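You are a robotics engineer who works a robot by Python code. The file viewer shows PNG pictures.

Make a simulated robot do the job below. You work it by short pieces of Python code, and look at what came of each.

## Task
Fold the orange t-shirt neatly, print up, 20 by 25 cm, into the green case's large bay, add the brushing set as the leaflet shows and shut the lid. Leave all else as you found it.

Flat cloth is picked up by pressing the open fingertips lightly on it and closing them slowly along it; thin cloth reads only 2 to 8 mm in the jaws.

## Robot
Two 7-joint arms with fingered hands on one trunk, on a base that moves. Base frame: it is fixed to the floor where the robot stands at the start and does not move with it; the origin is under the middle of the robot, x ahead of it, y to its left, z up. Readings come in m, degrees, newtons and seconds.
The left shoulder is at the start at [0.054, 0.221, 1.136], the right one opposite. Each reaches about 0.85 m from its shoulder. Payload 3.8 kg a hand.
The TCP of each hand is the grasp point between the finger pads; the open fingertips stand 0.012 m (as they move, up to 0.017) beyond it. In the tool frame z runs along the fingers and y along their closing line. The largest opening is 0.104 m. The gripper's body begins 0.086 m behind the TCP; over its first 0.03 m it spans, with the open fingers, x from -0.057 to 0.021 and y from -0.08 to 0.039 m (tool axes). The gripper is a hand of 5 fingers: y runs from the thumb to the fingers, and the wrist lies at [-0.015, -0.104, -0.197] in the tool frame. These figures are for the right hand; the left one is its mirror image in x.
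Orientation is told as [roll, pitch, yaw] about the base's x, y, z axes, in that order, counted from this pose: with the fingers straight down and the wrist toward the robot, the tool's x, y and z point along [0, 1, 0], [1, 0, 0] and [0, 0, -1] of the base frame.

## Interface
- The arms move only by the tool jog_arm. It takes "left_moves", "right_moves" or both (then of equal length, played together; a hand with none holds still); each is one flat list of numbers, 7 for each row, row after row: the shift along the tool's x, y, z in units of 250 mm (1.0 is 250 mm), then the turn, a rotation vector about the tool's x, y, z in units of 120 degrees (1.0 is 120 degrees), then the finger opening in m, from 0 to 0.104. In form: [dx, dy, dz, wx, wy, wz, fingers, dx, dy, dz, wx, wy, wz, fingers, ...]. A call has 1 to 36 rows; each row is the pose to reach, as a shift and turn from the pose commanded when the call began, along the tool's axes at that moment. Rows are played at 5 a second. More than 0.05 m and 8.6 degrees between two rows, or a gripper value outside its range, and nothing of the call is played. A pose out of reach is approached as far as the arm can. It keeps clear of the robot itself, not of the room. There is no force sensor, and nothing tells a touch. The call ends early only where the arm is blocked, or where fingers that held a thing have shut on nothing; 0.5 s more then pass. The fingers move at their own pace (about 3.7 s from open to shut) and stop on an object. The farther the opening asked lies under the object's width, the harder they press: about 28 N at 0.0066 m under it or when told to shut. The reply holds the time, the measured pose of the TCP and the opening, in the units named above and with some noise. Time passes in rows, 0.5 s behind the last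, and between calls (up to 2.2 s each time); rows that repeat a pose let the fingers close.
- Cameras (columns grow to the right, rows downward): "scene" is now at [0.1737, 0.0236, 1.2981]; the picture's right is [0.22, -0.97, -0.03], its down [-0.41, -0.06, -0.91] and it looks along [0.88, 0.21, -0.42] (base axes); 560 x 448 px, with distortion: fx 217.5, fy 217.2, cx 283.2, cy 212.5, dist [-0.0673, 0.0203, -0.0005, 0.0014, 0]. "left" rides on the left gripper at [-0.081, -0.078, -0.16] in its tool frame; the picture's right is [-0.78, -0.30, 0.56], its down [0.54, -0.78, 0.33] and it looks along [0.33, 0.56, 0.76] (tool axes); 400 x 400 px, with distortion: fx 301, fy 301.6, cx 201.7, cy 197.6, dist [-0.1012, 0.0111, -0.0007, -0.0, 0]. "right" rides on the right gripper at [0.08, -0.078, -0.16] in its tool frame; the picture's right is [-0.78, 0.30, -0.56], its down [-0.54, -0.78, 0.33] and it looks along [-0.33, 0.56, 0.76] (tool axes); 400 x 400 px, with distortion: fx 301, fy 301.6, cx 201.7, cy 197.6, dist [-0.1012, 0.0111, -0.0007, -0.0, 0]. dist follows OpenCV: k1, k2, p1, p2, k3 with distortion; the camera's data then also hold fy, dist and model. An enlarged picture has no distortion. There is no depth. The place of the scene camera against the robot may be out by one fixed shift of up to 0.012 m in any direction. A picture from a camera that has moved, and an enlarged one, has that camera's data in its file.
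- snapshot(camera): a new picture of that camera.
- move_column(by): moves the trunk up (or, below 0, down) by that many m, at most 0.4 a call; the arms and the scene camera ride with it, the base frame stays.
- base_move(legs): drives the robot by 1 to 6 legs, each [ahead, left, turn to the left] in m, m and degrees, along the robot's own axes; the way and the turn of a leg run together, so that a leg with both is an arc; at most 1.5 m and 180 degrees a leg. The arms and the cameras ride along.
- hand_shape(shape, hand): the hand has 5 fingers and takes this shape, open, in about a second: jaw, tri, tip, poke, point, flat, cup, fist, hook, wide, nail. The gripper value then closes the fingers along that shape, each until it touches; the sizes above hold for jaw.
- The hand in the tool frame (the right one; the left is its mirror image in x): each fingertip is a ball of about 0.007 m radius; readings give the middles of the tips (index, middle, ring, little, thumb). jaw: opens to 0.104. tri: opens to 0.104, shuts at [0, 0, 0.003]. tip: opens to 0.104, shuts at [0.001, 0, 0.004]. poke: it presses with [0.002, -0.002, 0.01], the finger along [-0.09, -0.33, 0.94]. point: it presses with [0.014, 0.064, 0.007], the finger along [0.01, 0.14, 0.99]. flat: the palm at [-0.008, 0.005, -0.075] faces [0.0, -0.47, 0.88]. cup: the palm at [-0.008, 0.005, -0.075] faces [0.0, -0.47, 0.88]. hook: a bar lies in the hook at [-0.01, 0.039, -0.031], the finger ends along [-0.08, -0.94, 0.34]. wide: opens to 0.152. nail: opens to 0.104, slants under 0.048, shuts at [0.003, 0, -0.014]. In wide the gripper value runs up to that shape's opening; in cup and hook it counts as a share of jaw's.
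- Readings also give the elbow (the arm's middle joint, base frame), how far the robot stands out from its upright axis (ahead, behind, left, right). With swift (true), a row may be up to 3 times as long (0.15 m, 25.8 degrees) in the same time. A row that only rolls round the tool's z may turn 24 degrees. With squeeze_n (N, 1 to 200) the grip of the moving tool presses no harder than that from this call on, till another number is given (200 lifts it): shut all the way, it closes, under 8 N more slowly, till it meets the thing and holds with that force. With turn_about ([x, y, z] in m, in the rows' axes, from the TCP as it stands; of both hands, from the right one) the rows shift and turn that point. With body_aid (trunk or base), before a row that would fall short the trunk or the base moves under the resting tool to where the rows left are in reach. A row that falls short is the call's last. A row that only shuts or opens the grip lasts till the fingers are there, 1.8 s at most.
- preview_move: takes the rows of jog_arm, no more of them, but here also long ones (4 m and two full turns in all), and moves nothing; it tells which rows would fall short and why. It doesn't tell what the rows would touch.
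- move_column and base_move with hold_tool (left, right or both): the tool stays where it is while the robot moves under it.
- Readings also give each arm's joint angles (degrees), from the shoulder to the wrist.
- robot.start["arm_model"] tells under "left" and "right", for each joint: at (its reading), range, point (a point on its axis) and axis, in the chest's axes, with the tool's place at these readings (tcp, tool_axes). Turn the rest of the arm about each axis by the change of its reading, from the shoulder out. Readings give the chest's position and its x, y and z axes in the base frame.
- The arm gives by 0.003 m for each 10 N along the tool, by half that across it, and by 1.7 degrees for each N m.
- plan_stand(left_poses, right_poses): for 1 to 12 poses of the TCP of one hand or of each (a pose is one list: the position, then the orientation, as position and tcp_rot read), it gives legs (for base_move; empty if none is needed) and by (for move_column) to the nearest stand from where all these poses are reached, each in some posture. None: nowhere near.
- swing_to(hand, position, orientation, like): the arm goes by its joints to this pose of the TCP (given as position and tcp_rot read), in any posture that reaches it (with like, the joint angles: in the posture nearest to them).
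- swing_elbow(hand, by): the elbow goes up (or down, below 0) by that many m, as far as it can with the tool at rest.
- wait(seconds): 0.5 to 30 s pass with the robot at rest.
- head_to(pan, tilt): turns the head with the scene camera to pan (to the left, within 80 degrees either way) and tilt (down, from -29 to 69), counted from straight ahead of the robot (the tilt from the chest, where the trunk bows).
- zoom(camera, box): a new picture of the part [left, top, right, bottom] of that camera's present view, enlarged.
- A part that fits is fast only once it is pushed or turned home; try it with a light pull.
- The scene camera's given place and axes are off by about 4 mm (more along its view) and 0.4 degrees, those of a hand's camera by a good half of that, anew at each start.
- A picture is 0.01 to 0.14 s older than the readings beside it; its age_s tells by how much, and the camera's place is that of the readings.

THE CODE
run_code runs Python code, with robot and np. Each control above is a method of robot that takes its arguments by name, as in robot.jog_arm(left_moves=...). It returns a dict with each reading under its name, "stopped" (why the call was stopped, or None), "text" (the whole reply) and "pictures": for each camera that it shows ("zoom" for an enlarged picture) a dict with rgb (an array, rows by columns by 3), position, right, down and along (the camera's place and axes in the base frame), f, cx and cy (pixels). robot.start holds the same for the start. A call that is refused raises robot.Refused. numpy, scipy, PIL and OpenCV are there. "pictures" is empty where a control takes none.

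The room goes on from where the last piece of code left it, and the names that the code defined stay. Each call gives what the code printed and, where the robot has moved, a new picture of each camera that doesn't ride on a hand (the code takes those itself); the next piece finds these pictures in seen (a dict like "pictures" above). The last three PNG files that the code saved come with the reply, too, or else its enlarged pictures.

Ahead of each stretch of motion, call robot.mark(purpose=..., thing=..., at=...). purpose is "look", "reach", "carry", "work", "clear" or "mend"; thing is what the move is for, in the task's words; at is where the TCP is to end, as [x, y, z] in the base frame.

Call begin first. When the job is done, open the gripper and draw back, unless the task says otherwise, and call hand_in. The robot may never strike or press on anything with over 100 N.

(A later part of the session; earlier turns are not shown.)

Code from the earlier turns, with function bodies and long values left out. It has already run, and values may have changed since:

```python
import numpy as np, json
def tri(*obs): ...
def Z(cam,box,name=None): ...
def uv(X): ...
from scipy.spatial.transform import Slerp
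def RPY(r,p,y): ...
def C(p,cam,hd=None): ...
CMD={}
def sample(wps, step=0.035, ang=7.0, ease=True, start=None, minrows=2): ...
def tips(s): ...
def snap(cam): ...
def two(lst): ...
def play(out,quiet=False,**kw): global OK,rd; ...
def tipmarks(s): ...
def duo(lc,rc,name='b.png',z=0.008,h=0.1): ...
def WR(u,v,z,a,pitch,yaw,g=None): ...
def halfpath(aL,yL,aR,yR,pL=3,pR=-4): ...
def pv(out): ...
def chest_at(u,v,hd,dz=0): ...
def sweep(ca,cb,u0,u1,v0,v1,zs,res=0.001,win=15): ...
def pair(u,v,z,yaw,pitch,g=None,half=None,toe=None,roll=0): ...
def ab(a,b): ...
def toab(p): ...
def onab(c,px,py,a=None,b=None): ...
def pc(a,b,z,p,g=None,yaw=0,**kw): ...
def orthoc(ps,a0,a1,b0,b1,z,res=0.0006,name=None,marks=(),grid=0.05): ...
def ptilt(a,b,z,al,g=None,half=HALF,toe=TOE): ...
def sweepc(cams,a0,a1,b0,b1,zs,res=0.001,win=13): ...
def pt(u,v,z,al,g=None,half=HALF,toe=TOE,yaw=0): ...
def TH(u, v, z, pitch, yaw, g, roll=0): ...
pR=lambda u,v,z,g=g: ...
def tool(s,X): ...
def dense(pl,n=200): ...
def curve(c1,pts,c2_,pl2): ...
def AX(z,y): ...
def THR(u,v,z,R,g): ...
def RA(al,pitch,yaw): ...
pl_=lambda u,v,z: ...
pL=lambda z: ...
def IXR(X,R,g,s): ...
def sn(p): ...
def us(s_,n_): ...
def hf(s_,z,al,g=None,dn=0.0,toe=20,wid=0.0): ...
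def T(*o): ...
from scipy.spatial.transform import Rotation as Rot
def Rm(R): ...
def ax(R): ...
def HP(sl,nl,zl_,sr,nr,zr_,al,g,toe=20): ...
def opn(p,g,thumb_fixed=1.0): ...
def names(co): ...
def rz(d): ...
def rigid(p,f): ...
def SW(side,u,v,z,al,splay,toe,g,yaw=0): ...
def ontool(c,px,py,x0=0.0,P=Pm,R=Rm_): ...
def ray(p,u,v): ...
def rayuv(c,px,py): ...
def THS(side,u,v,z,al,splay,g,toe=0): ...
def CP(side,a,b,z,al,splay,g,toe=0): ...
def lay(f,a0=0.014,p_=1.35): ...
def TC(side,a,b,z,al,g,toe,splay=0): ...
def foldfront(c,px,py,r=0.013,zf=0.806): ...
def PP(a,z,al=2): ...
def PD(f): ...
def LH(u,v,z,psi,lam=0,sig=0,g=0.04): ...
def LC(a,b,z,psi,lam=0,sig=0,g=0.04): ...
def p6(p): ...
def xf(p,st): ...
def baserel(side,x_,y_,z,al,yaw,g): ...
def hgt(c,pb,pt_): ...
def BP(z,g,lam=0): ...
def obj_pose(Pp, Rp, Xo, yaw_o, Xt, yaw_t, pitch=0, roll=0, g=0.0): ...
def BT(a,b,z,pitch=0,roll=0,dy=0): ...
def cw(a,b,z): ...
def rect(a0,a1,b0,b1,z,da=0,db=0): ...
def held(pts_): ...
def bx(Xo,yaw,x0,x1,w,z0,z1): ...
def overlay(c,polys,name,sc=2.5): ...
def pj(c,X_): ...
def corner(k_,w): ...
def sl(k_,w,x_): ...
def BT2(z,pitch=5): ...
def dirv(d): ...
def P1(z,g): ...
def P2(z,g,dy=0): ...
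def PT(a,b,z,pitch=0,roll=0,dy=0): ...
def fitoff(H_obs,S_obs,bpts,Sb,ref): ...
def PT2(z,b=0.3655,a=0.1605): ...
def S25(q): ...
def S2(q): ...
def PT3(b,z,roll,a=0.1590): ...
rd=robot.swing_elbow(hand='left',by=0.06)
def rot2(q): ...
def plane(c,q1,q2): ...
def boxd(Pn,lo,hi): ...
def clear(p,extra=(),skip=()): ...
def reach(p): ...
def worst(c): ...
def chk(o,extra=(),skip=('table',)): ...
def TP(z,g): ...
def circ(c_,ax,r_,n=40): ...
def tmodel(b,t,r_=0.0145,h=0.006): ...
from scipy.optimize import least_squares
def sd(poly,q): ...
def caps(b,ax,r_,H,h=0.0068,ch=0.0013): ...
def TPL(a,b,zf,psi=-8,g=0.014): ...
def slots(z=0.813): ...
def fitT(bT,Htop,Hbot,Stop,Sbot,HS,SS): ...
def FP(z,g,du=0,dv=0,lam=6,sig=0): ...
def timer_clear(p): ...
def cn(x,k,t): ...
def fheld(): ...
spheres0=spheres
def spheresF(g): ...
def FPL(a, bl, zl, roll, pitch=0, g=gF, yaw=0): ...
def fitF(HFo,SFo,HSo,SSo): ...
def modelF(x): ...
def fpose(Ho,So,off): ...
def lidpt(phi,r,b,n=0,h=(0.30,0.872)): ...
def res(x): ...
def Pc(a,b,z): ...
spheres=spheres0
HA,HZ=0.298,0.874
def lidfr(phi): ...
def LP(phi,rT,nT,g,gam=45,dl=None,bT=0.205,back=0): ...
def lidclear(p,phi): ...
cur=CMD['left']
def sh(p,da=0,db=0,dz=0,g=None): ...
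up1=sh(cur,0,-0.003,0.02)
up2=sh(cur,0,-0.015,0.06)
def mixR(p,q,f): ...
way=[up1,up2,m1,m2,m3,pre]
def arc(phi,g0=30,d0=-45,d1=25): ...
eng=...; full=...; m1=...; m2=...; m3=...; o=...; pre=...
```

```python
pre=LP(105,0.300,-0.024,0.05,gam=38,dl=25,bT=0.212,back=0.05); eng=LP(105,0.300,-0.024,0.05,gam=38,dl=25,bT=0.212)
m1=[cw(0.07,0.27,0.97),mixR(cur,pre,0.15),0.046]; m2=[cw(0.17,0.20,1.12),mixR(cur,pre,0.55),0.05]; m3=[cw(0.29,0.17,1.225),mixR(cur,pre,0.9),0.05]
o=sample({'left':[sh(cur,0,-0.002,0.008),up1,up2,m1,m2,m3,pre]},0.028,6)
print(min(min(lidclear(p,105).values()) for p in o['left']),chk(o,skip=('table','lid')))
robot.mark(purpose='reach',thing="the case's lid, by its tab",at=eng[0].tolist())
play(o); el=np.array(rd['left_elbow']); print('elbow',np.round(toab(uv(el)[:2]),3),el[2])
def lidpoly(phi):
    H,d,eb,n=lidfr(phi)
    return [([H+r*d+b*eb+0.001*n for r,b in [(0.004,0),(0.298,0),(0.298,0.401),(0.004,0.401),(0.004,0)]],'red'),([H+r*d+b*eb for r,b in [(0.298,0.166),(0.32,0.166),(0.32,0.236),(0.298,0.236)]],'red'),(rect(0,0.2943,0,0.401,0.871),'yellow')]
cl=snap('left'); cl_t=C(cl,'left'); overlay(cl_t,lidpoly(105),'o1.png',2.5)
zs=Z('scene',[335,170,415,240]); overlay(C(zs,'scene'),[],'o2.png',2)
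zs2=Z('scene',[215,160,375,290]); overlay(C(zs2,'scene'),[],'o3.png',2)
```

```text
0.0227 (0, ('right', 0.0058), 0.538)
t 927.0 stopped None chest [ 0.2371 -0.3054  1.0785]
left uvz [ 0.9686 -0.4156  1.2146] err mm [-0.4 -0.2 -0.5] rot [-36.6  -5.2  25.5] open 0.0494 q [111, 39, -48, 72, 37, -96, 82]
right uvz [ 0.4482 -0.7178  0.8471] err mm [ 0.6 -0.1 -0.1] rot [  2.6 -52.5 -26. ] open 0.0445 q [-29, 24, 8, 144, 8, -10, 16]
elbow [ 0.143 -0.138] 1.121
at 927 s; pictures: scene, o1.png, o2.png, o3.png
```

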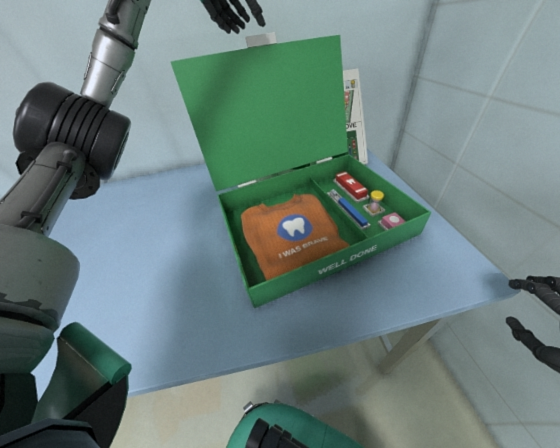

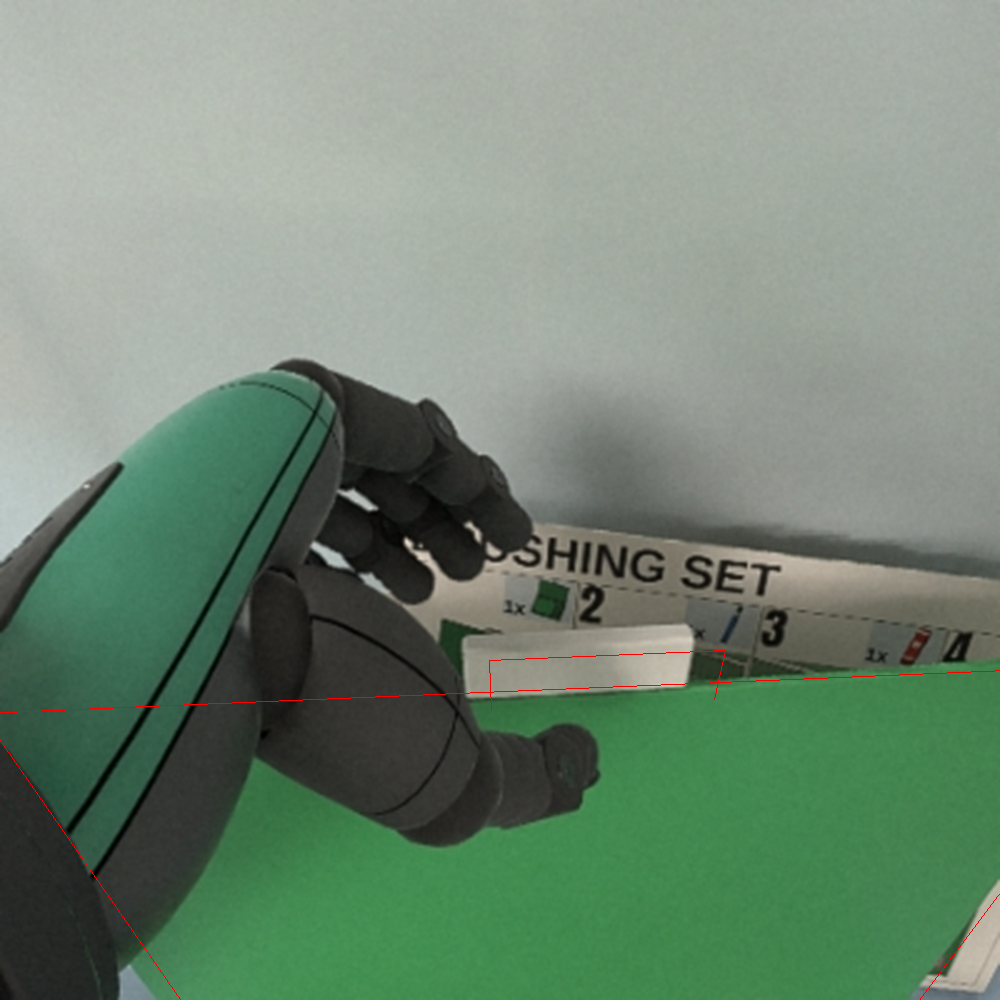

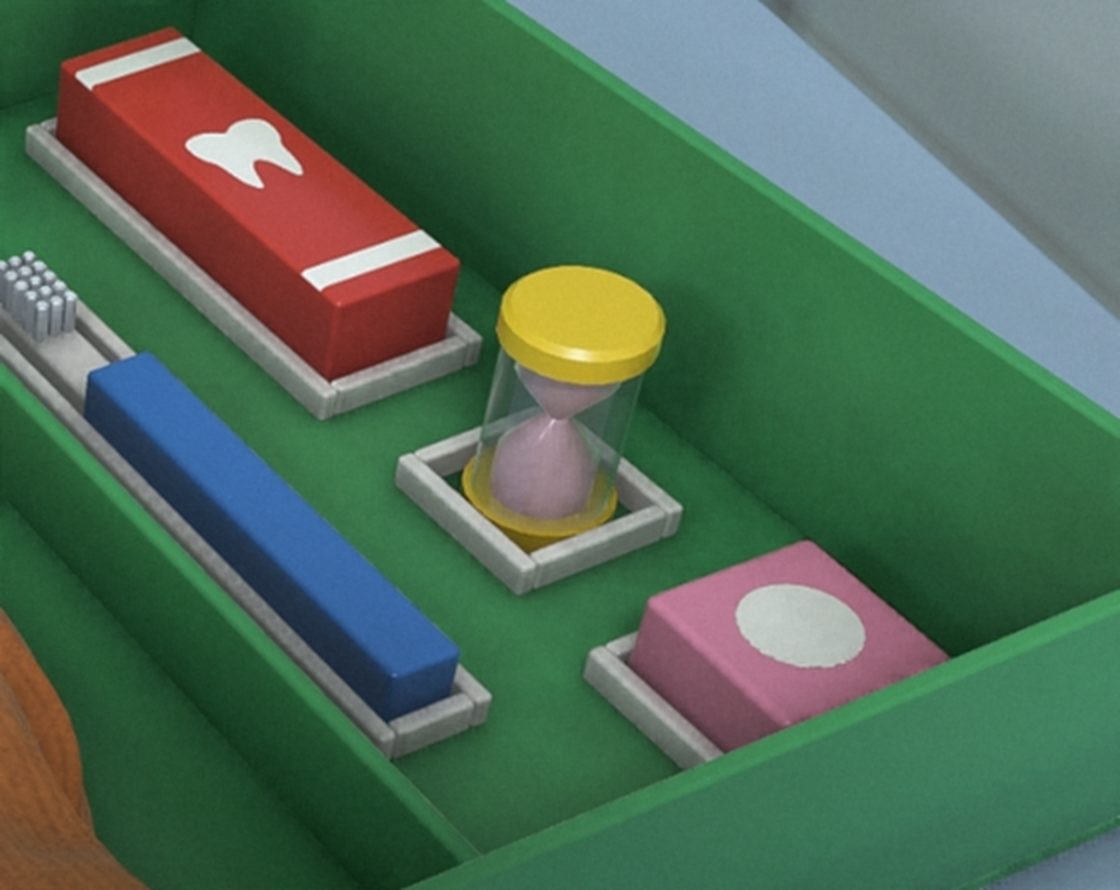

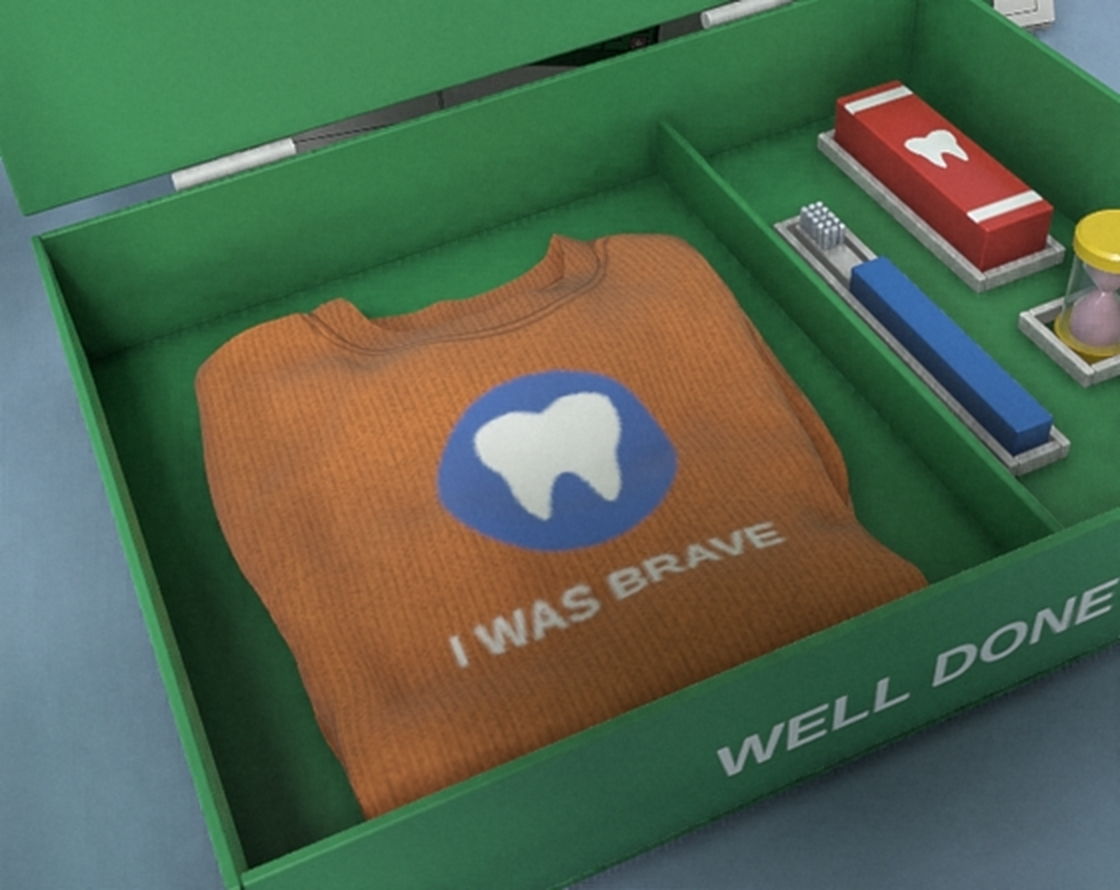

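```python
zl=Z('left',[170,200,300,330]); czl=C(zl,'left'); overlay(czl,[],'o1.png',2.5)
zs=Z('scene',[215,0,290,60]); czs=C(zs,'scene')
TW=[Pn_+0 for Pn_ in (np.array(rd['left_position'])+np.array(rd['left_fingertips'])@RPY(*rd['left_tcp_rot']).T)]
overlay(czs,[(circ(t,czs['along'],0.007),'red') for t in TW]+lidpoly(105),'o2.png',2)
```

```text
at 927 s; pictures: o1.png, o2.png
```

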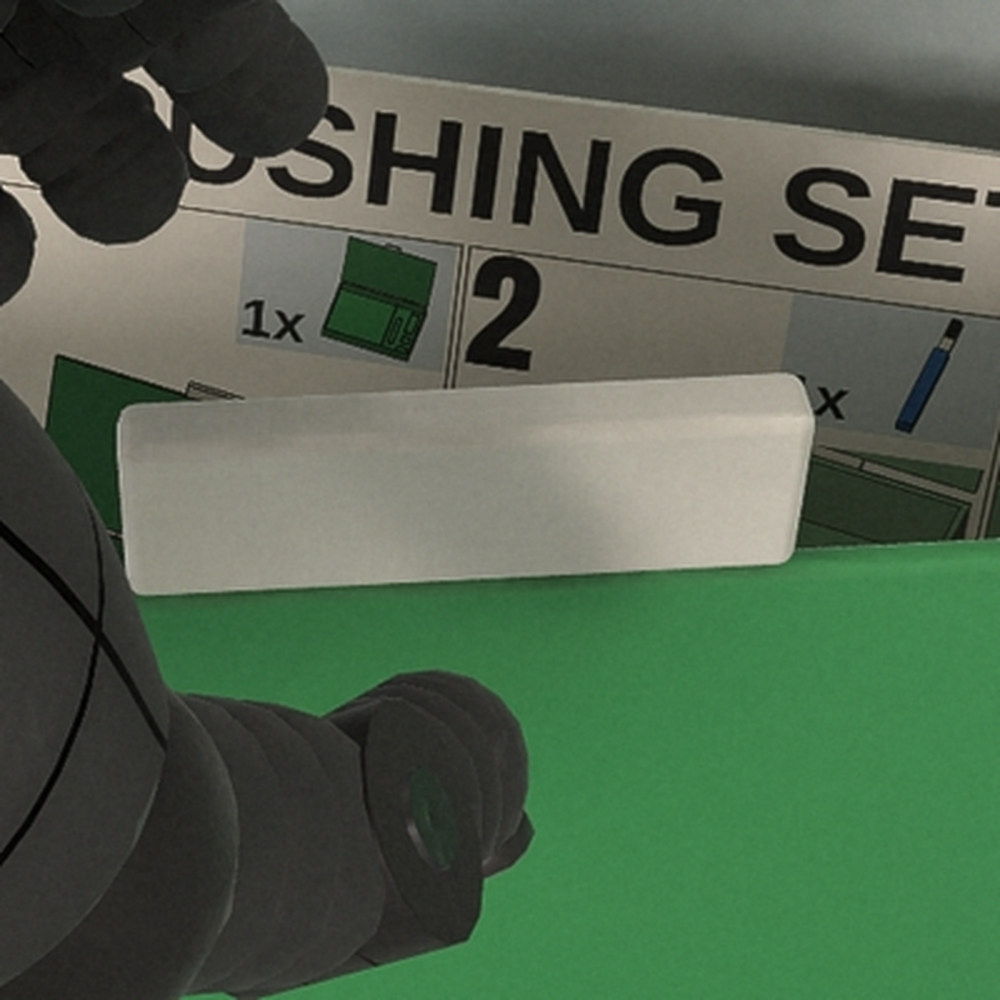

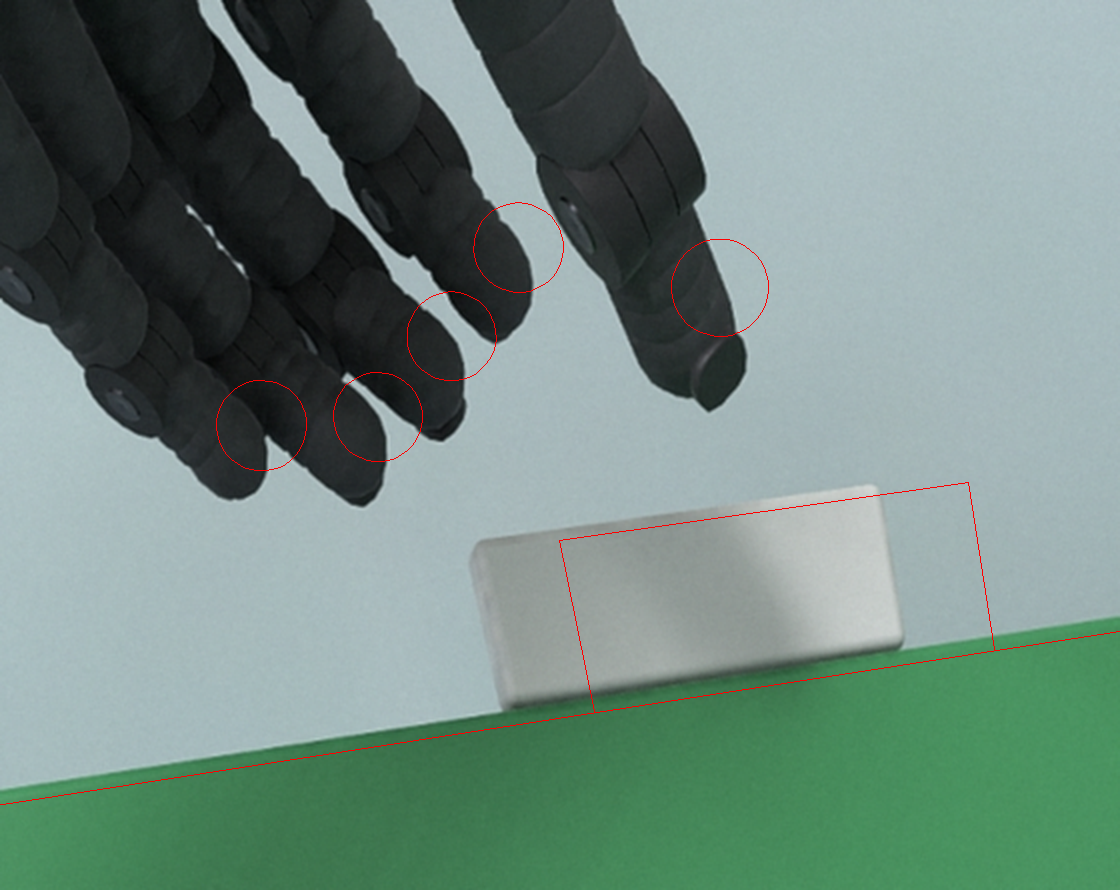

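```python
H,d,eb,n=lidfr(105)
for qh,qs in [((122,452),(484,541)),((812,420),(878,485)),((133,595),(510,709)),((793,563),(905,646))]:
    X,e=tri((czl,qh[0]/2.5-0.5,qh[1]/2.5-0.5),(czs,(qs[0]+33)/2-0.5,(qs[1]-52)/2-0.5)); print(np.round([(X-H)@d,(X-H)@eb,(X-H)@n],4),e)
```

```text
[ 0.3264  0.1597 -0.0028] [0.0005, 0.0005]
[ 0.3267  0.2259 -0.0021] [0.0007, 0.0007]
[ 0.3054  0.1592 -0.0019] [0.0002, 0.0002]
[ 0.306   0.2265 -0.0016] [0.0005, 0.0005]
at 927 s; pictures: none, as the robot has not moved
```

```python
def arc(phi,g0=30,d0=-43,d1=25,dr=None,dn=0):
    rT=np.interp(phi,[0,25,80,105],[0.312,0.311,0.303,0.300])+(np.interp(phi,[0,105],[0.002,0.007]) if dr is None else dr)
    g=np.interp(phi,[0,40,70,105],[0.036,0.024,0.021,0.025]); nT=np.interp(phi,[0,40,70,105],[-0.013,-0.011,-0.012,-0.013])-0.002+dn
    return LP(phi,rT,nT,g,gam=np.interp(phi,[0,40,105],[g0,g0,38]),dl=d0+(d1-d0)*phi/105,bT=np.interp(phi,[0,105],[0.207,0.204]))
e1=LP(105,0.307,-0.026,0.05,gam=38,dl=25,bT=0.204,back=0.022); eng=LP(105,0.307,-0.022,0.042,gam=38,dl=25,bT=0.204)
o=sample({'left':[e1,eng]},0.014,5); o['left']+=[LP(105,0.307,-0.016,0.027,gam=38,dl=25,bT=0.204),arc(105),arc(105)]
play(o,quiet=True); print(rd['left_opening'],np.round((np.array(rd['left_position'])-CMD['left'][0])*1000,1))
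if OK:
    robot.mark(purpose='work',thing="shut the case's lid",at=arc(0)[0].tolist())
    phs=[104,102,99.5,96.5,93,89.5,86,82,78,74,70.5,67.5,65.5,65]
    play({'left':[arc(p) for p in phs]})
el=np.array(rd['left_elbow']); print('elbow',np.round(toab(uv(el)[:2]),3),el[2])
cl=snap('left'); cl_t=C(cl,'left'); overlay(cl_t,lidpoly(65),'o1.png',2.5)
cs_=C(snap('scene'),'scene'); overlay(cs_,lidpoly(65),'o2.png',2)
```

```text
0.026 [-0.1 -0.1 -0.2]
t 932.6 stopped None chest [ 0.237  -0.3055  1.0782]
left uvz [ 0.7758 -0.4818  1.1583] err mm [-0.2 -0.2 -0.6] rot [-32.7 -24.2  10. ] open 0.0219 q [102, 44, -53, 119, 33, -107, 94]
right uvz [ 0.448  -0.7177  0.8471] err mm [ 0.4 -0.  -0.1] rot [  2.6 -52.5 -26. ] open 0.0445 q [-29, 24, 8, 144, 8, -11, 16]
elbow [ 0.15  -0.156] 1.08
at 933 s; pictures: scene, o1.png, o2.png
```

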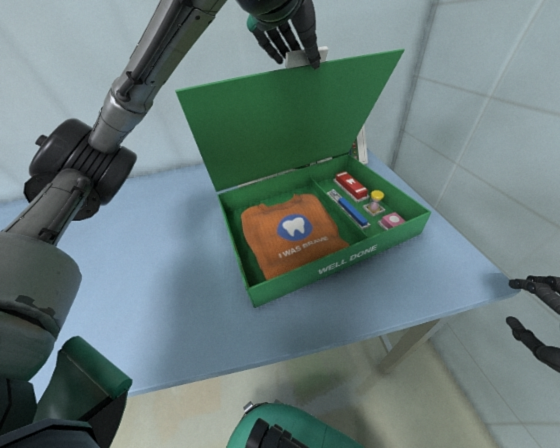

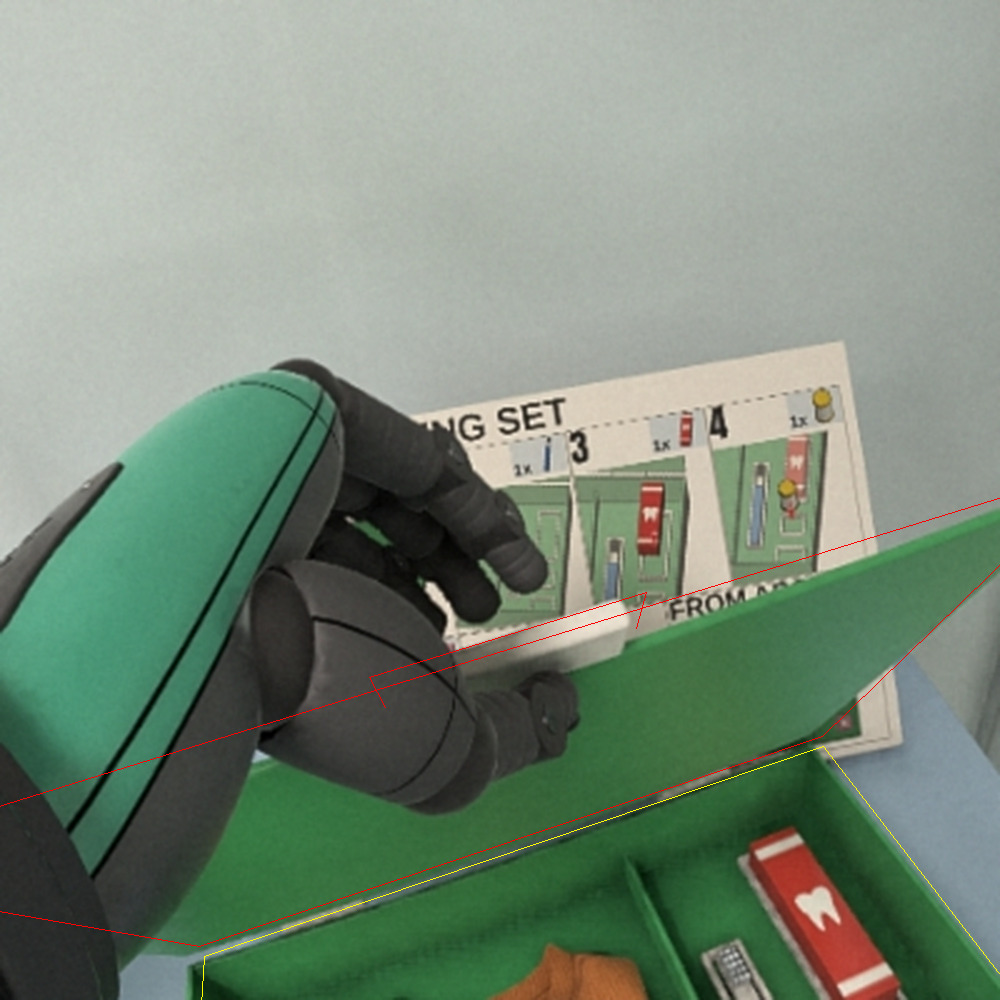

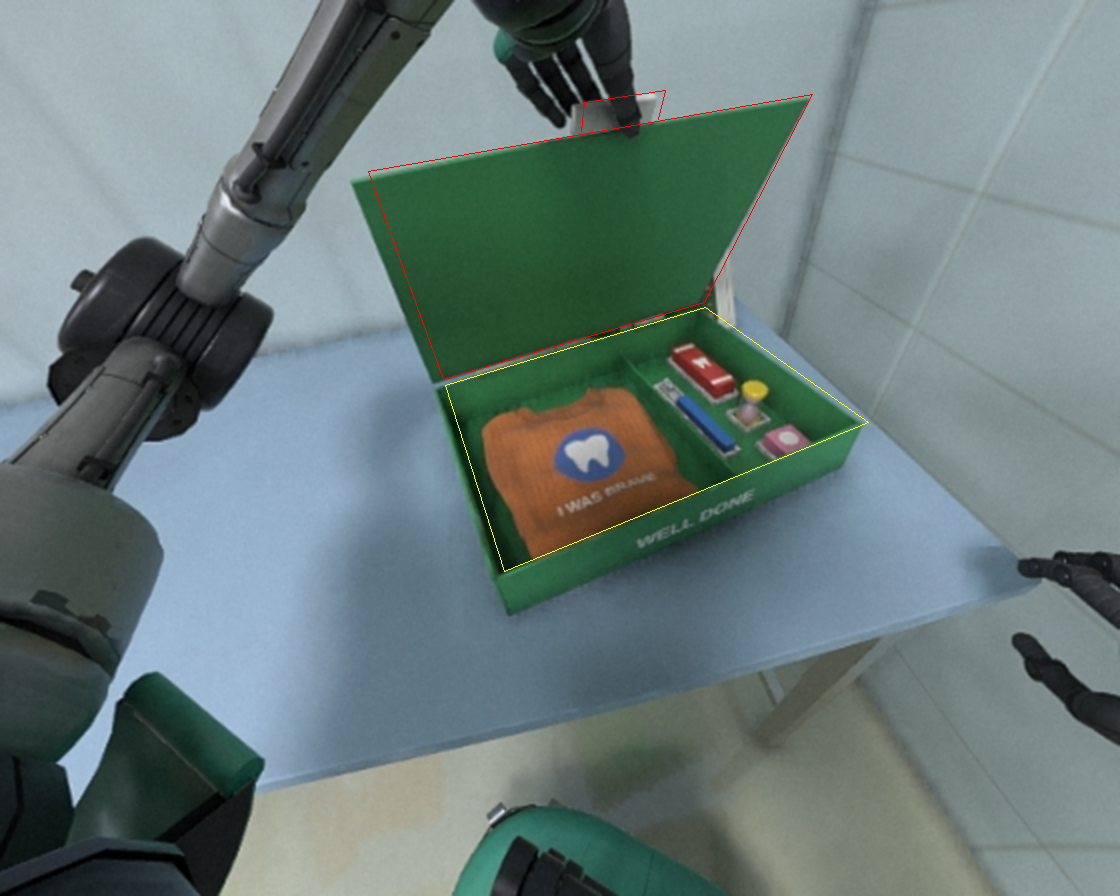

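```python
AM=robot.start['arm_model']['left']; q_at=np.array(AM['at']); PT=np.array(AM['point']); AX=np.array(AM['axis']); RG=np.array(AM['range'])
Cp=np.array(rd['chest position']); Cr=np.array(rd['chest axes']).T
def FKl(q):
    R=np.eye(3); t=np.zeros(3); pts=[]
    for i in range(7):
        pts.append(R@PT[i]+t); Ri=Rot.from_rotvec(AX[i]/np.linalg.norm(AX[i])*np.radians(q[i]-q_at[i])).as_matrix()
        t=t+R@(PT[i]-Ri@PT[i]); R=R@Ri
    return Cp+Cr@(R@np.array(AM['tcp'])+t),Cr@R@np.array(AM['tool_axes']).T,np.array([Cp+Cr@p for p in pts])
q0=np.array(rd['left_joint angles']); P_,R_,J=FKl(q0); print(P_-rd['left_position'],np.degrees(Rot.from_matrix(R_@RPY(*rd['left_tcp_rot']).T).magnitude()),J[3],rd['left_elbow'])
def IKl(p,q,ez=None):
    def res(x):
        P_,R_,J=FKl(x); r_=list((P_-p[0])*1000)+list(np.degrees(Rot.from_matrix(R_@p[1].T).as_rotvec())*3)
        if ez is None: r_+=list((x-q)*0.01)
        else: r_+=[(J[3][2]-ez)*100]
        return r_
    return least_squares(res,q).x
def armclear(q,phi):
    H,d,eb,n=lidfr(phi); J=FKl(q)[2]; out=[]
    for A,B,r0,r1 in [(J[3],J[3],0.075,0.075),(J[4],J[5],0.04,0.03),(J[1],J[3],0.055,0.045)]:
        f=np.linspace(0,1,15)[:,None]; X=A+(B-A)*f-H; Q=np.stack([X@d,X@eb,X@n],1)
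        out.append(round(float((boxd(Q,np.array([0,-0.008,-0.003]),np.array([0.303,0.4,0.005]))-(r0+(r1-r0)*f[:,0])).min()),3))
    return out
for ez in (None,1.05,1.12,1.18):
    q=q0.copy(); print('ez',ez)
    for ph in (65,55,45,35,25,15,5,0):
        q=IKl(arc(ph),q,ez); J=FKl(q)[2]; print(' ',ph,np.round(q).astype(int).tolist(),np.round(toab(uv(J[3])[:2]),3),round(J[3][2],3),armclear(q,ph))
```

```text
[0.     0.0004 0.0003] 0.07586683893146497 [0.695  0.1041 1.0806] [0.6949, 0.1041, 1.08]
ez None
  65 [102, 44, -53, 119, 33, -107, 94] [ 0.15  -0.156] 1.081 [0.08, 0.035, 0.11]
  55 [101, 42, -57, 127, 29, -112, 96] [ 0.148 -0.144] 1.076 [0.061, 0.014, 0.091]
  45 [101, 38, -64, 132, 25, -117, 98] [ 0.144 -0.126] 1.071 [0.045, 0.001, 0.075]
  35 [100, 34, -73, 136, 18, -121, 101] [ 0.139 -0.105] 1.062 [0.038, 0.003, 0.067]
  25 [99, 30, -83, 138, 10, -124, 103] [ 0.131 -0.085] 1.05 [0.039, 0.018, 0.069]
  15 [97, 26, -94, 137, 2, -126, 105] [ 0.122 -0.067] 1.035 [0.045, 0.033, 0.075]
  5 [94, 23, -104, 133, -4, -127, 107] [ 0.112 -0.053] 1.017 [0.055, 0.047, 0.085]
  0 [93, 21, -109, 130, -7, -126, 108] [ 0.106 -0.048] 1.008 [0.06, 0.054, 0.09]
ez 1.05
  65 [94, 38, -44, 119, 25, -111, 88] [ 0.145 -0.133] 1.05 [0.064, 0.029, 0.094]
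  55 [95, 38, -51, 127, 24, -115, 91] [ 0.144 -0.128] 1.05 [0.047, 0.004, 0.077]
  45 [96, 36, -59, 132, 20, -119, 94] [ 0.141 -0.116] 1.05 [0.034, -0.01, 0.064]
  35 [97, 34, -70, 136, 15, -122, 98] [ 0.137 -0.102] 1.05 [0.03, -0.005, 0.06]
  25 [99, 30, -83, 138, 10, -124, 103] [ 0.131 -0.085] 1.05 [0.039, 0.018, 0.069]
  15 [100, 26, -96, 137, 6, -126, 108] [ 0.122 -0.065] 1.05 [0.057, 0.042, 0.087]
  5 [102, 21, -109, 133, 4, -127, 115] [ 0.11  -0.042] 1.05 [0.083, 0.066, 0.113]
  0 [102, 18, -115, 130, 5, -127, 118] [ 0.102 -0.029] 1.05 [0.097, 0.077, 0.127]
ez 1.12
  65 [114, 49, -67, 119, 41, -102, 102] [ 0.148 -0.182] 1.12 [0.102, 0.054, 0.132]
  55 [114, 46, -70, 127, 38, -107, 105] [ 0.147 -0.169] 1.12 [0.086, 0.04, 0.116]
  45 [114, 42, -76, 132, 34, -112, 108] [ 0.144 -0.146] 1.12 [0.076, 0.034, 0.101]
  35 [115, 37, -84, 136, 30, -117, 112] [ 0.138 -0.119] 1.12 [0.078, 0.043, 0.095]
  25 [115, 31, -95, 138, 25, -120, 117] [ 0.128 -0.089] 1.12 [0.092, 0.062, 0.103]
  15 [116, 23, -107, 137, 22, -123, 124] [ 0.113 -0.056] 1.12 [0.116, 0.082, 0.126]
  5 [116, 14, -119, 133, 22, -123, 131] [ 0.09 -0.02] 1.12 [0.147, 0.102, 0.162]
  0 [117, 9, -124, 130, 24, -123, 136] [ 0.075 -0.001] 1.12 [0.166, 0.112, 0.183]
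ez 1.18
  65 [136, 52, -91, 119, 52, -93, 111] [ 0.13  -0.214] 1.18 [0.137, 0.09, 0.167]
  55 [135, 49, -91, 127, 48, -98, 114] [ 0.131 -0.197] 1.18 [0.122, 0.08, 0.149]
  45 [132, 43, -93, 132, 44, -104, 118] [ 0.129 -0.169] 1.18 [0.113, 0.075, 0.131]
  35 [130, 37, -97, 136, 40, -110, 123] [ 0.124 -0.133] 1.18 [0.118, 0.082, 0.124]
  25 [129, 28, -105, 138, 36, -114, 129] [ 0.111 -0.093] 1.18 [0.136, 0.097, 0.132]
  15 [129, 18, -115, 137, 34, -117, 136] [ 0.089 -0.049] 1.18 [0.165, 0.113, 0.155]
  5 [129, 7, -126, 133, 36, -117, 145] [ 0.053 -0.003] 1.18 [0.204, 0.129, 0.19]
  0 [130, 0, -131, 130, 39, -115, 150] [0.028 0.02 ] 1.18 [0.226, 0.137, 0.213]
at 933 s; pictures: none, as the robot has not moved
```

```python
def arc2(phi,gm,ge,dm,de,dr=None,dn=0):
    gam=np.interp(phi,[0,30,65],[ge,gm,30+8*25/65]); dl=np.interp(phi,[0,30,65],[de,dm,-43+68*65/105])
    rT=np.interp(phi,[0,25,80,105],[0.312,0.311,0.303,0.300])+(np.interp(phi,[0,105],[0.002,0.007]) if dr is None else dr)
    g=(np.interp(phi,[0,30,65],[0.0365,0.0345,0.0355]))/np.cos(np.radians(dl))-0.014; nT=np.interp(phi,[0,40,70,105],[-0.013,-0.011,-0.012,-0.013])-0.002+dn
    return LP(phi,rT,nT,g,gam=gam,dl=dl,bT=np.interp(phi,[0,105],[0.207,0.204]))
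for par in [(36,42,-24,-43),(36,42,-35,-48),(38,45,-40,-50),(34,42,-15,-35),(40,48,-45,-55)]:
    q=q0.copy(); T_=[]
    for ph in (65,55,45,35,25,15,5,0):
        q=IKl(arc2(ph,*par),q,1.18); T_.append((int(q[3]),int(q[5]),armclear(q,ph)[1]))
    print(par,T_,np.round(q).astype(int).tolist(),lidclear(arc2(0,*par),0),lidclear(arc2(30,*par),30))
```

```text
(36, 42, -24, -43) [(118, -92, 0.09), (127, -95, 0.082), (135, -99, 0.077), (140, -103, 0.08), (142, -107, 0.09), (142, -109, 0.101), (138, -110, 0.112), (136, -109, 0.117)] [130, 7, -135, 136, 22, -110, 145] {'fing': 0.0061, 'thumb': 0.0043, 'palm': 0.0492} {'fing': 0.0046, 'thumb': 0.0055, 'palm': 0.0454}
(36, 42, -35, -48) [(118, -92, 0.09), (126, -93, 0.085), (132, -94, 0.085), (137, -95, 0.094), (140, -97, 0.105), (141, -101, 0.112), (139, -104, 0.119), (136, -104, 0.122)] [130, 12, -132, 137, 24, -105, 140] {'fing': 0.0078, 'thumb': 0.0028, 'palm': 0.0527} {'fing': 0.0045, 'thumb': 0.0055, 'palm': 0.0474}
(38, 45, -40, -50) [(118, -92, 0.09), (126, -91, 0.087), (132, -90, 0.089), (136, -89, 0.099), (140, -90, 0.109), (142, -94, 0.114), (140, -98, 0.118), (138, -100, 0.12)] [130, 16, -131, 138, 21, -100, 136] {'fing': 0.0077, 'thumb': 0.0017, 'palm': 0.0543} {'fing': 0.005, 'thumb': 0.0045, 'palm': 0.0489}
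(34, 42, -15, -35) [(118, -92, 0.09), (128, -98, 0.079), (135, -105, 0.07), (139, -112, 0.069), (141, -117, 0.08), (140, -119, 0.092), (136, -118, 0.105), (134, -117, 0.112)] [130, -3, -140, 134, 24, -117, 154] {'fing': 0.0049, 'thumb': 0.0068, 'palm': 0.0452} {'fing': 0.0047, 'thumb': 0.0055, 'palm': 0.0466}
(40, 48, -45, -55) [(118, -92, 0.09), (126, -89, 0.088), (131, -86, 0.092), (135, -83, 0.103), (138, -82, 0.115), (141, -86, 0.119), (140, -90, 0.121), (138, -91, 0.122)] [131, 23, -130, 139, 21, -92, 130] {'fing': 0.0077, 'thumb': -0.0003, 'palm': 0.0584} {'fing': 0.0064, 'thumb': 0.0027, 'palm': 0.0515}
at 933 s; pictures: none, as the robot has not moved
```

```python
par=(35,39,-33,-46)
rd=robot.swing_elbow(hand='left',by=0.10); print(rd['stopped'],rd['left_elbow'],np.round(rd['left_joint angles']),np.round((np.array(rd['left_position'])-CMD['left'][0])*1000,1))
full={'left':[arc2(p,*par) for p in np.linspace(62,0,18)]+[sh(arc2(0,*par),dz=-0.015)]}
r_=pv(full); print(r_)
if rd['left_elbow'][2]>1.15 and 'every row' in r_:
    play({'left':[arc2(p,*par) for p in [64,61.5,58,54,50,46,42,38.5,36,35]]})
    el=np.array(rd['left_elbow']); print('elbow',np.round(toab(uv(el)[:2]),3),el[2],armclear(np.array(rd['left_joint angles']),35))
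    cl=snap('left'); cl_t=C(cl,'left'); overlay(cl_t,lidpoly(34),'o1.png',2.5)
```

```text
None [0.648, 0.144, 1.1832] [137.  52. -92. 119.  52. -92. 111.] [-0.1 -0.2 -0.1]
every row is in reach
t 936.4 stopped None chest [ 0.237  -0.3055  1.0784]
left uvz [ 0.6583 -0.5099  1.0543] err mm [-0.5 -0.1 -0.7] rot [-22.  -29.9  -7.7] open 0.0241 q [134, 44, -98, 138, 46, -97, 120]
right uvz [ 0.448  -0.7177  0.8471] err mm [ 0.4 -0.  -0.1] rot [  2.5 -52.5 -26. ] open 0.0445 q [-30, 24, 8, 144, 8, -10, 17]
elbow [ 0.128 -0.171] 1.1838 [0.148, 0.093, 0.146]
at 936 s; pictures: scene, o1.png
```

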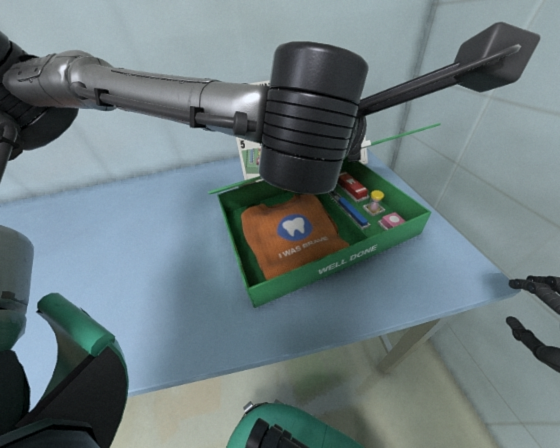

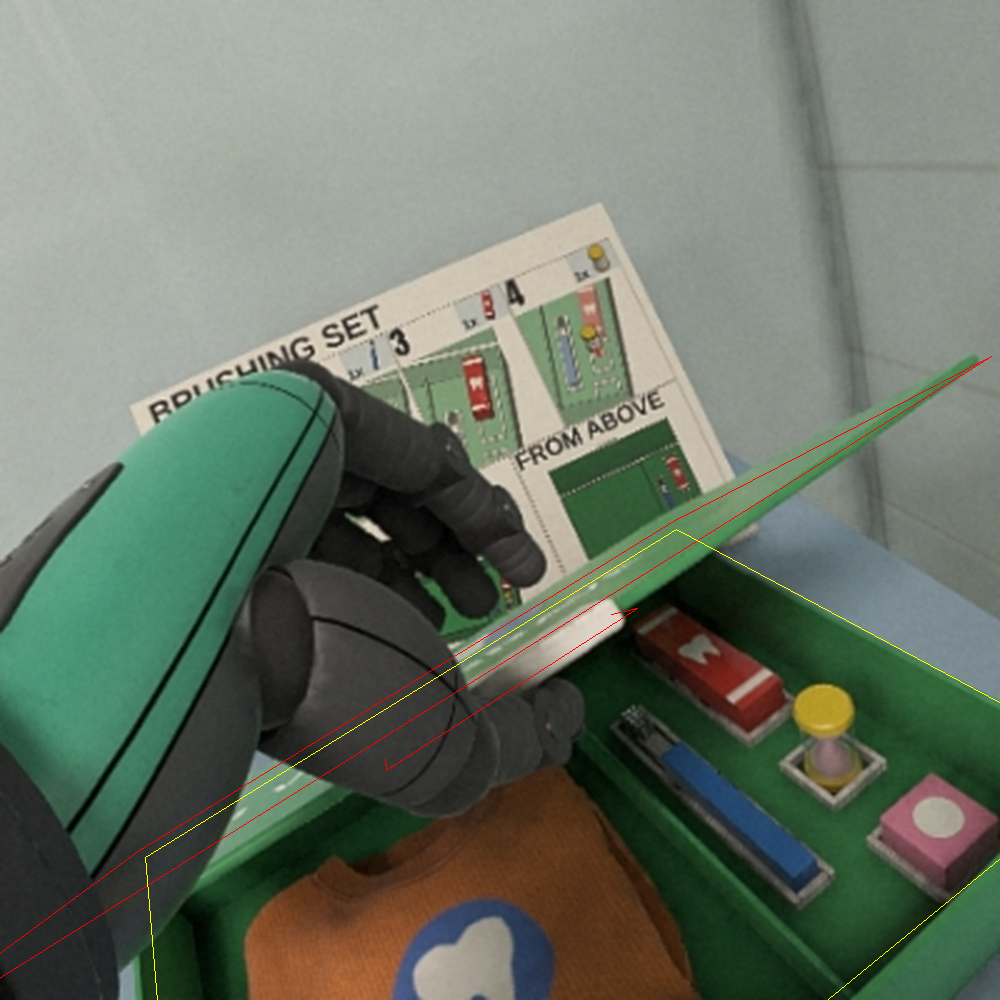

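```python
full={'left':[arc2(p,*par) for p in [34,31.5,28,24,20,16,12.5,9.5,7.7,7]]}
play(full)
el=np.array(rd['left_elbow']); print('elbow',np.round(toab(uv(el)[:2]),3),el[2],armclear(np.array(rd['left_joint angles']),7))
cl=snap('left'); cl_t=C(cl,'left'); overlay(cl_t,lidpoly(6.5)+[(rect(0,0.2943,0,0.401,0.803),'yellow')],'o1.png',2.5)
zl=Z('left',[170,200,320,350]); czl=C(zl,'left'); overlay(czl,[],'o2.png',2.5)
cr=snap('right'); overlay(C(cr,'right'),[],'o3.png',2)
```

```text
t 938.9 stopped None chest [ 0.2367 -0.3056  1.0789]
left uvz [ 0.6097 -0.5249  0.9156] err mm [-0.3  0.1 -0.6] rot [ -5.9 -41.5 -23.2] open 0.035 q [124, 21, -120, 139, 22, -111, 132]
right uvz [ 0.4478 -0.7178  0.8471] err mm [ 0.3 -0.2 -0.1] rot [  2.6 -52.5 -26. ] open 0.0445 q [-30, 24, 8, 144, 7, -10, 17]
elbow [ 0.105 -0.055] 1.1531 [0.177, 0.108, 0.177]
at 939 s; pictures: scene, o1.png, o2.png, o3.png
```

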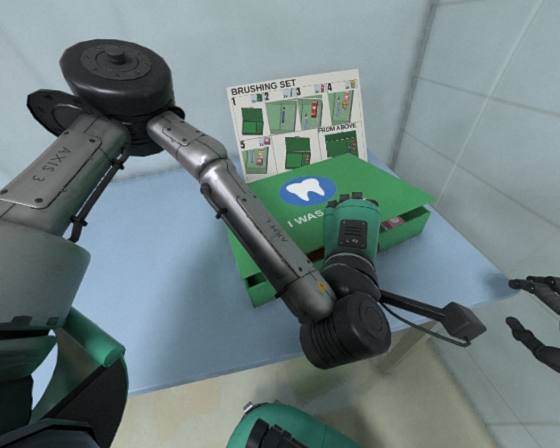

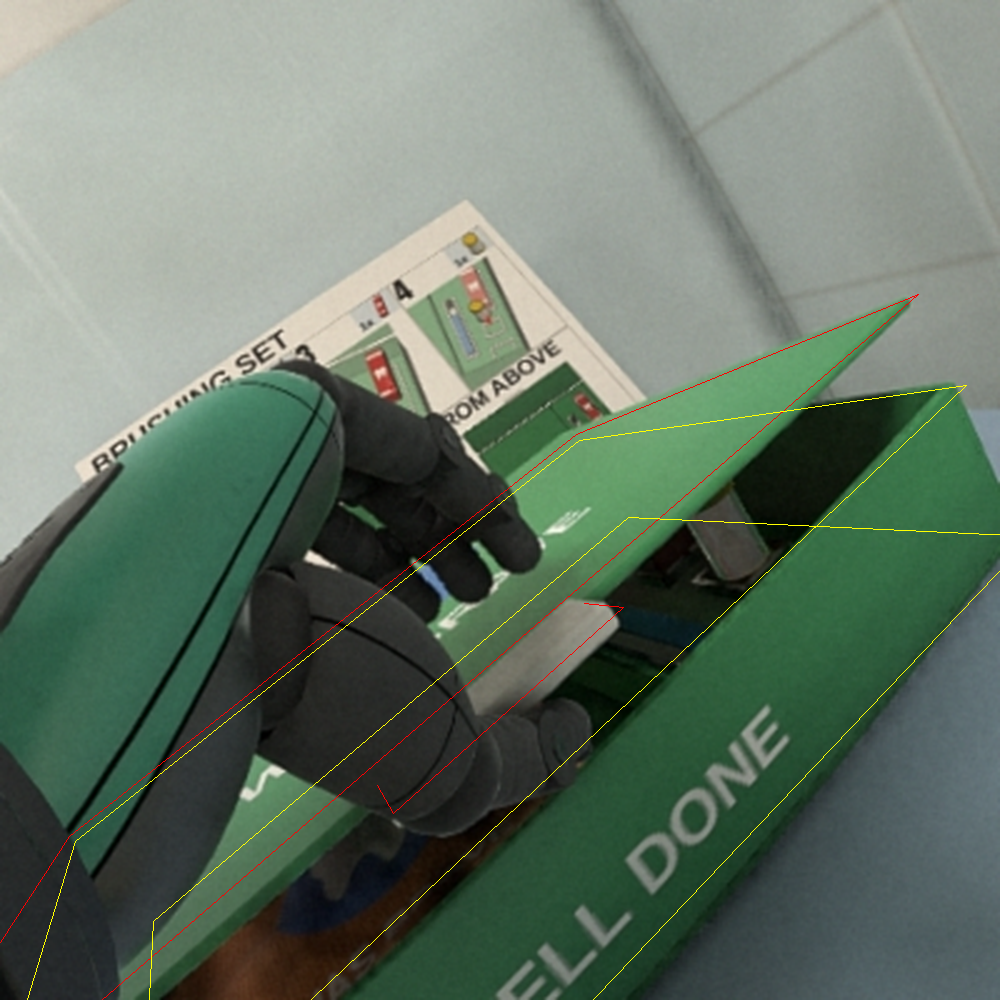

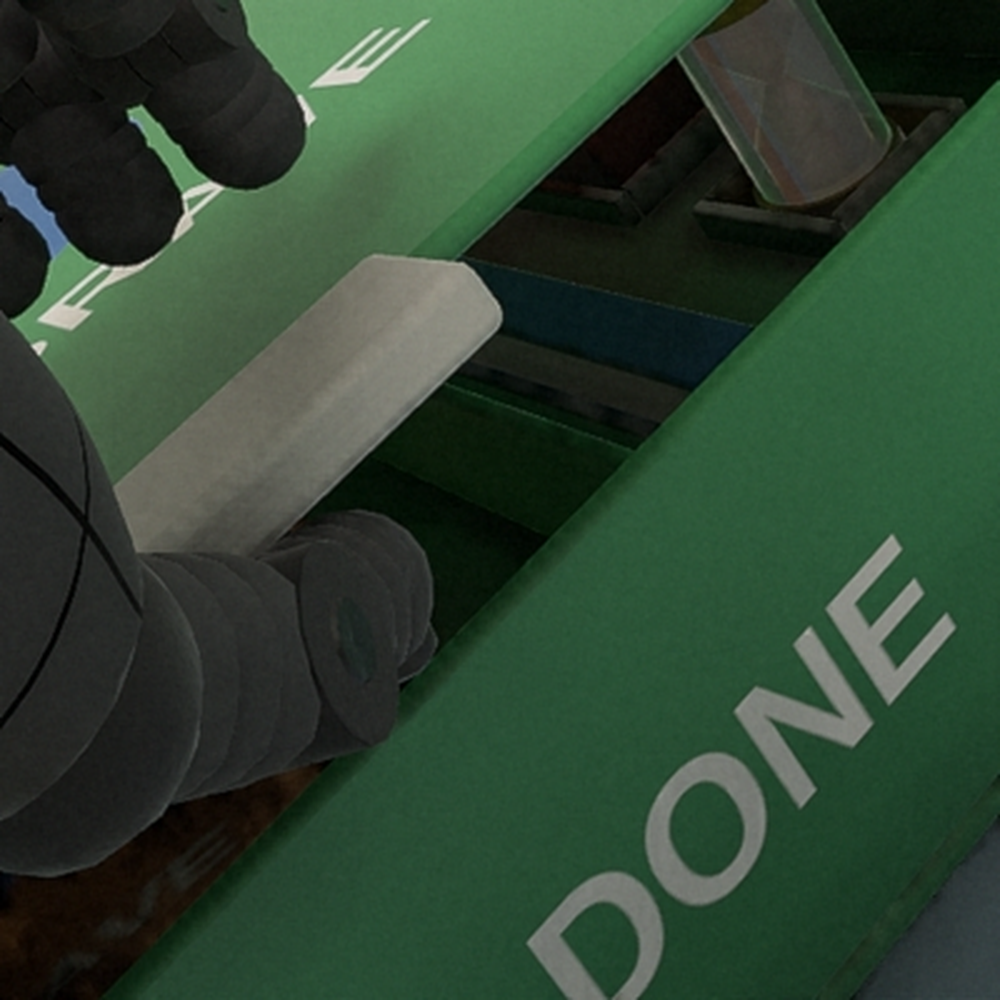

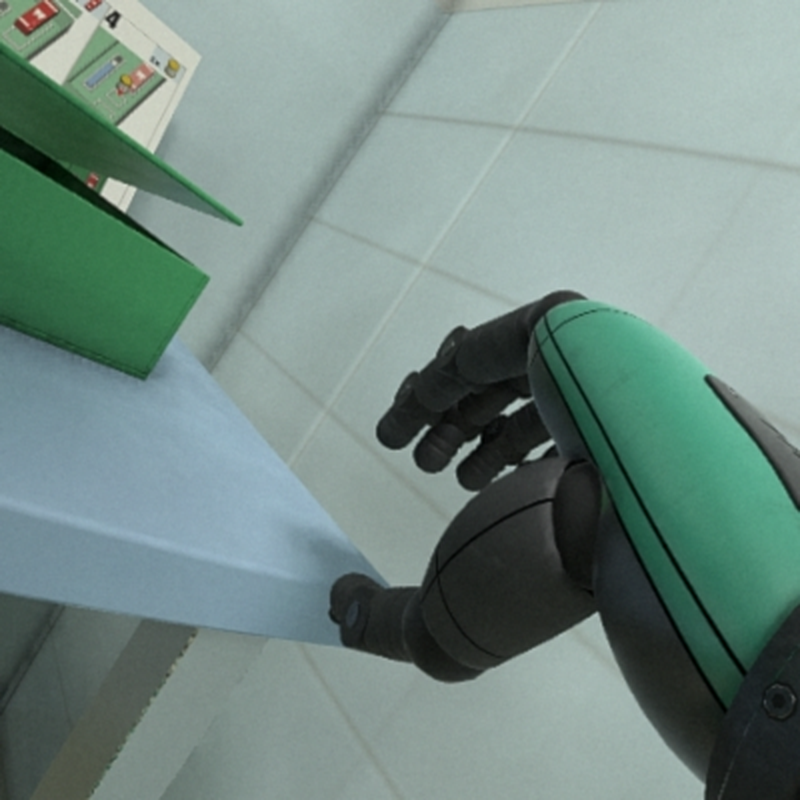

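```python
par=(35,39,-33,-46)
def arc3(phi,de): return arc2(phi,35,39,-33,de,dr=0.003)
end=arc3(0,-49)
rows_=[arc3(6,-46.5),arc3(4.5,-47),arc3(3,-47.5),arc3(1.6,-48.3),arc3(0.4,-49),sh(end,dz=-0.003),sh(end,dz=-0.006),sh(end,dz=-0.008)]
r_=pv({'left':rows_+[sh(end,dz=-0.018)]}); print(r_); print(lidclear(end,0),worst(clear(sh(end,dz=-0.012),(),('lid',))))
if 'every row' in r_:
    play({'left':rows_}); print(tips('left'))
    zl=Z('left',[170,200,320,350]); czl=C(zl,'left'); overlay(czl,[],'o1.png',2.5)
    zr=Z('right',[0,70,130,200]); overlay(C(zr,'right'),[],'o2.png',2)
    cl=snap('left'); overlay(C(cl,'left'),[],'o3.png',2.5)
```

```text
every row is in reach
{'fing': 0.0077, 'thumb': 0.0037, 'palm': 0.0535} ('front', 0.0068)
t 940.9 stopped None chest [ 0.2366 -0.3053  1.0791]
left uvz [ 0.6099 -0.5279  0.8709] err mm [-0.1  0.3 -0.6] rot [  0.2 -41.4 -28.2] open 0.0405 q [119, 17, -126, 135, 19, -111, 132]
right uvz [ 0.4478 -0.7178  0.8466] err mm [ 0.3 -0.1 -0.6] rot [  2.6 -52.5 -26. ] open 0.0445 q [-30, 24, 8, 144, 7, -10, 17]
[[ 0.6265 -0.5433  0.8859]
 [ 0.636  -0.5297  0.8857]
 [ 0.642  -0.5133  0.8883]
 [ 0.6432 -0.497   0.9   ]
 [ 0.5938 -0.5184  0.8502]]
at 941 s; pictures: scene, o1.png, o2.png, o3.png
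```

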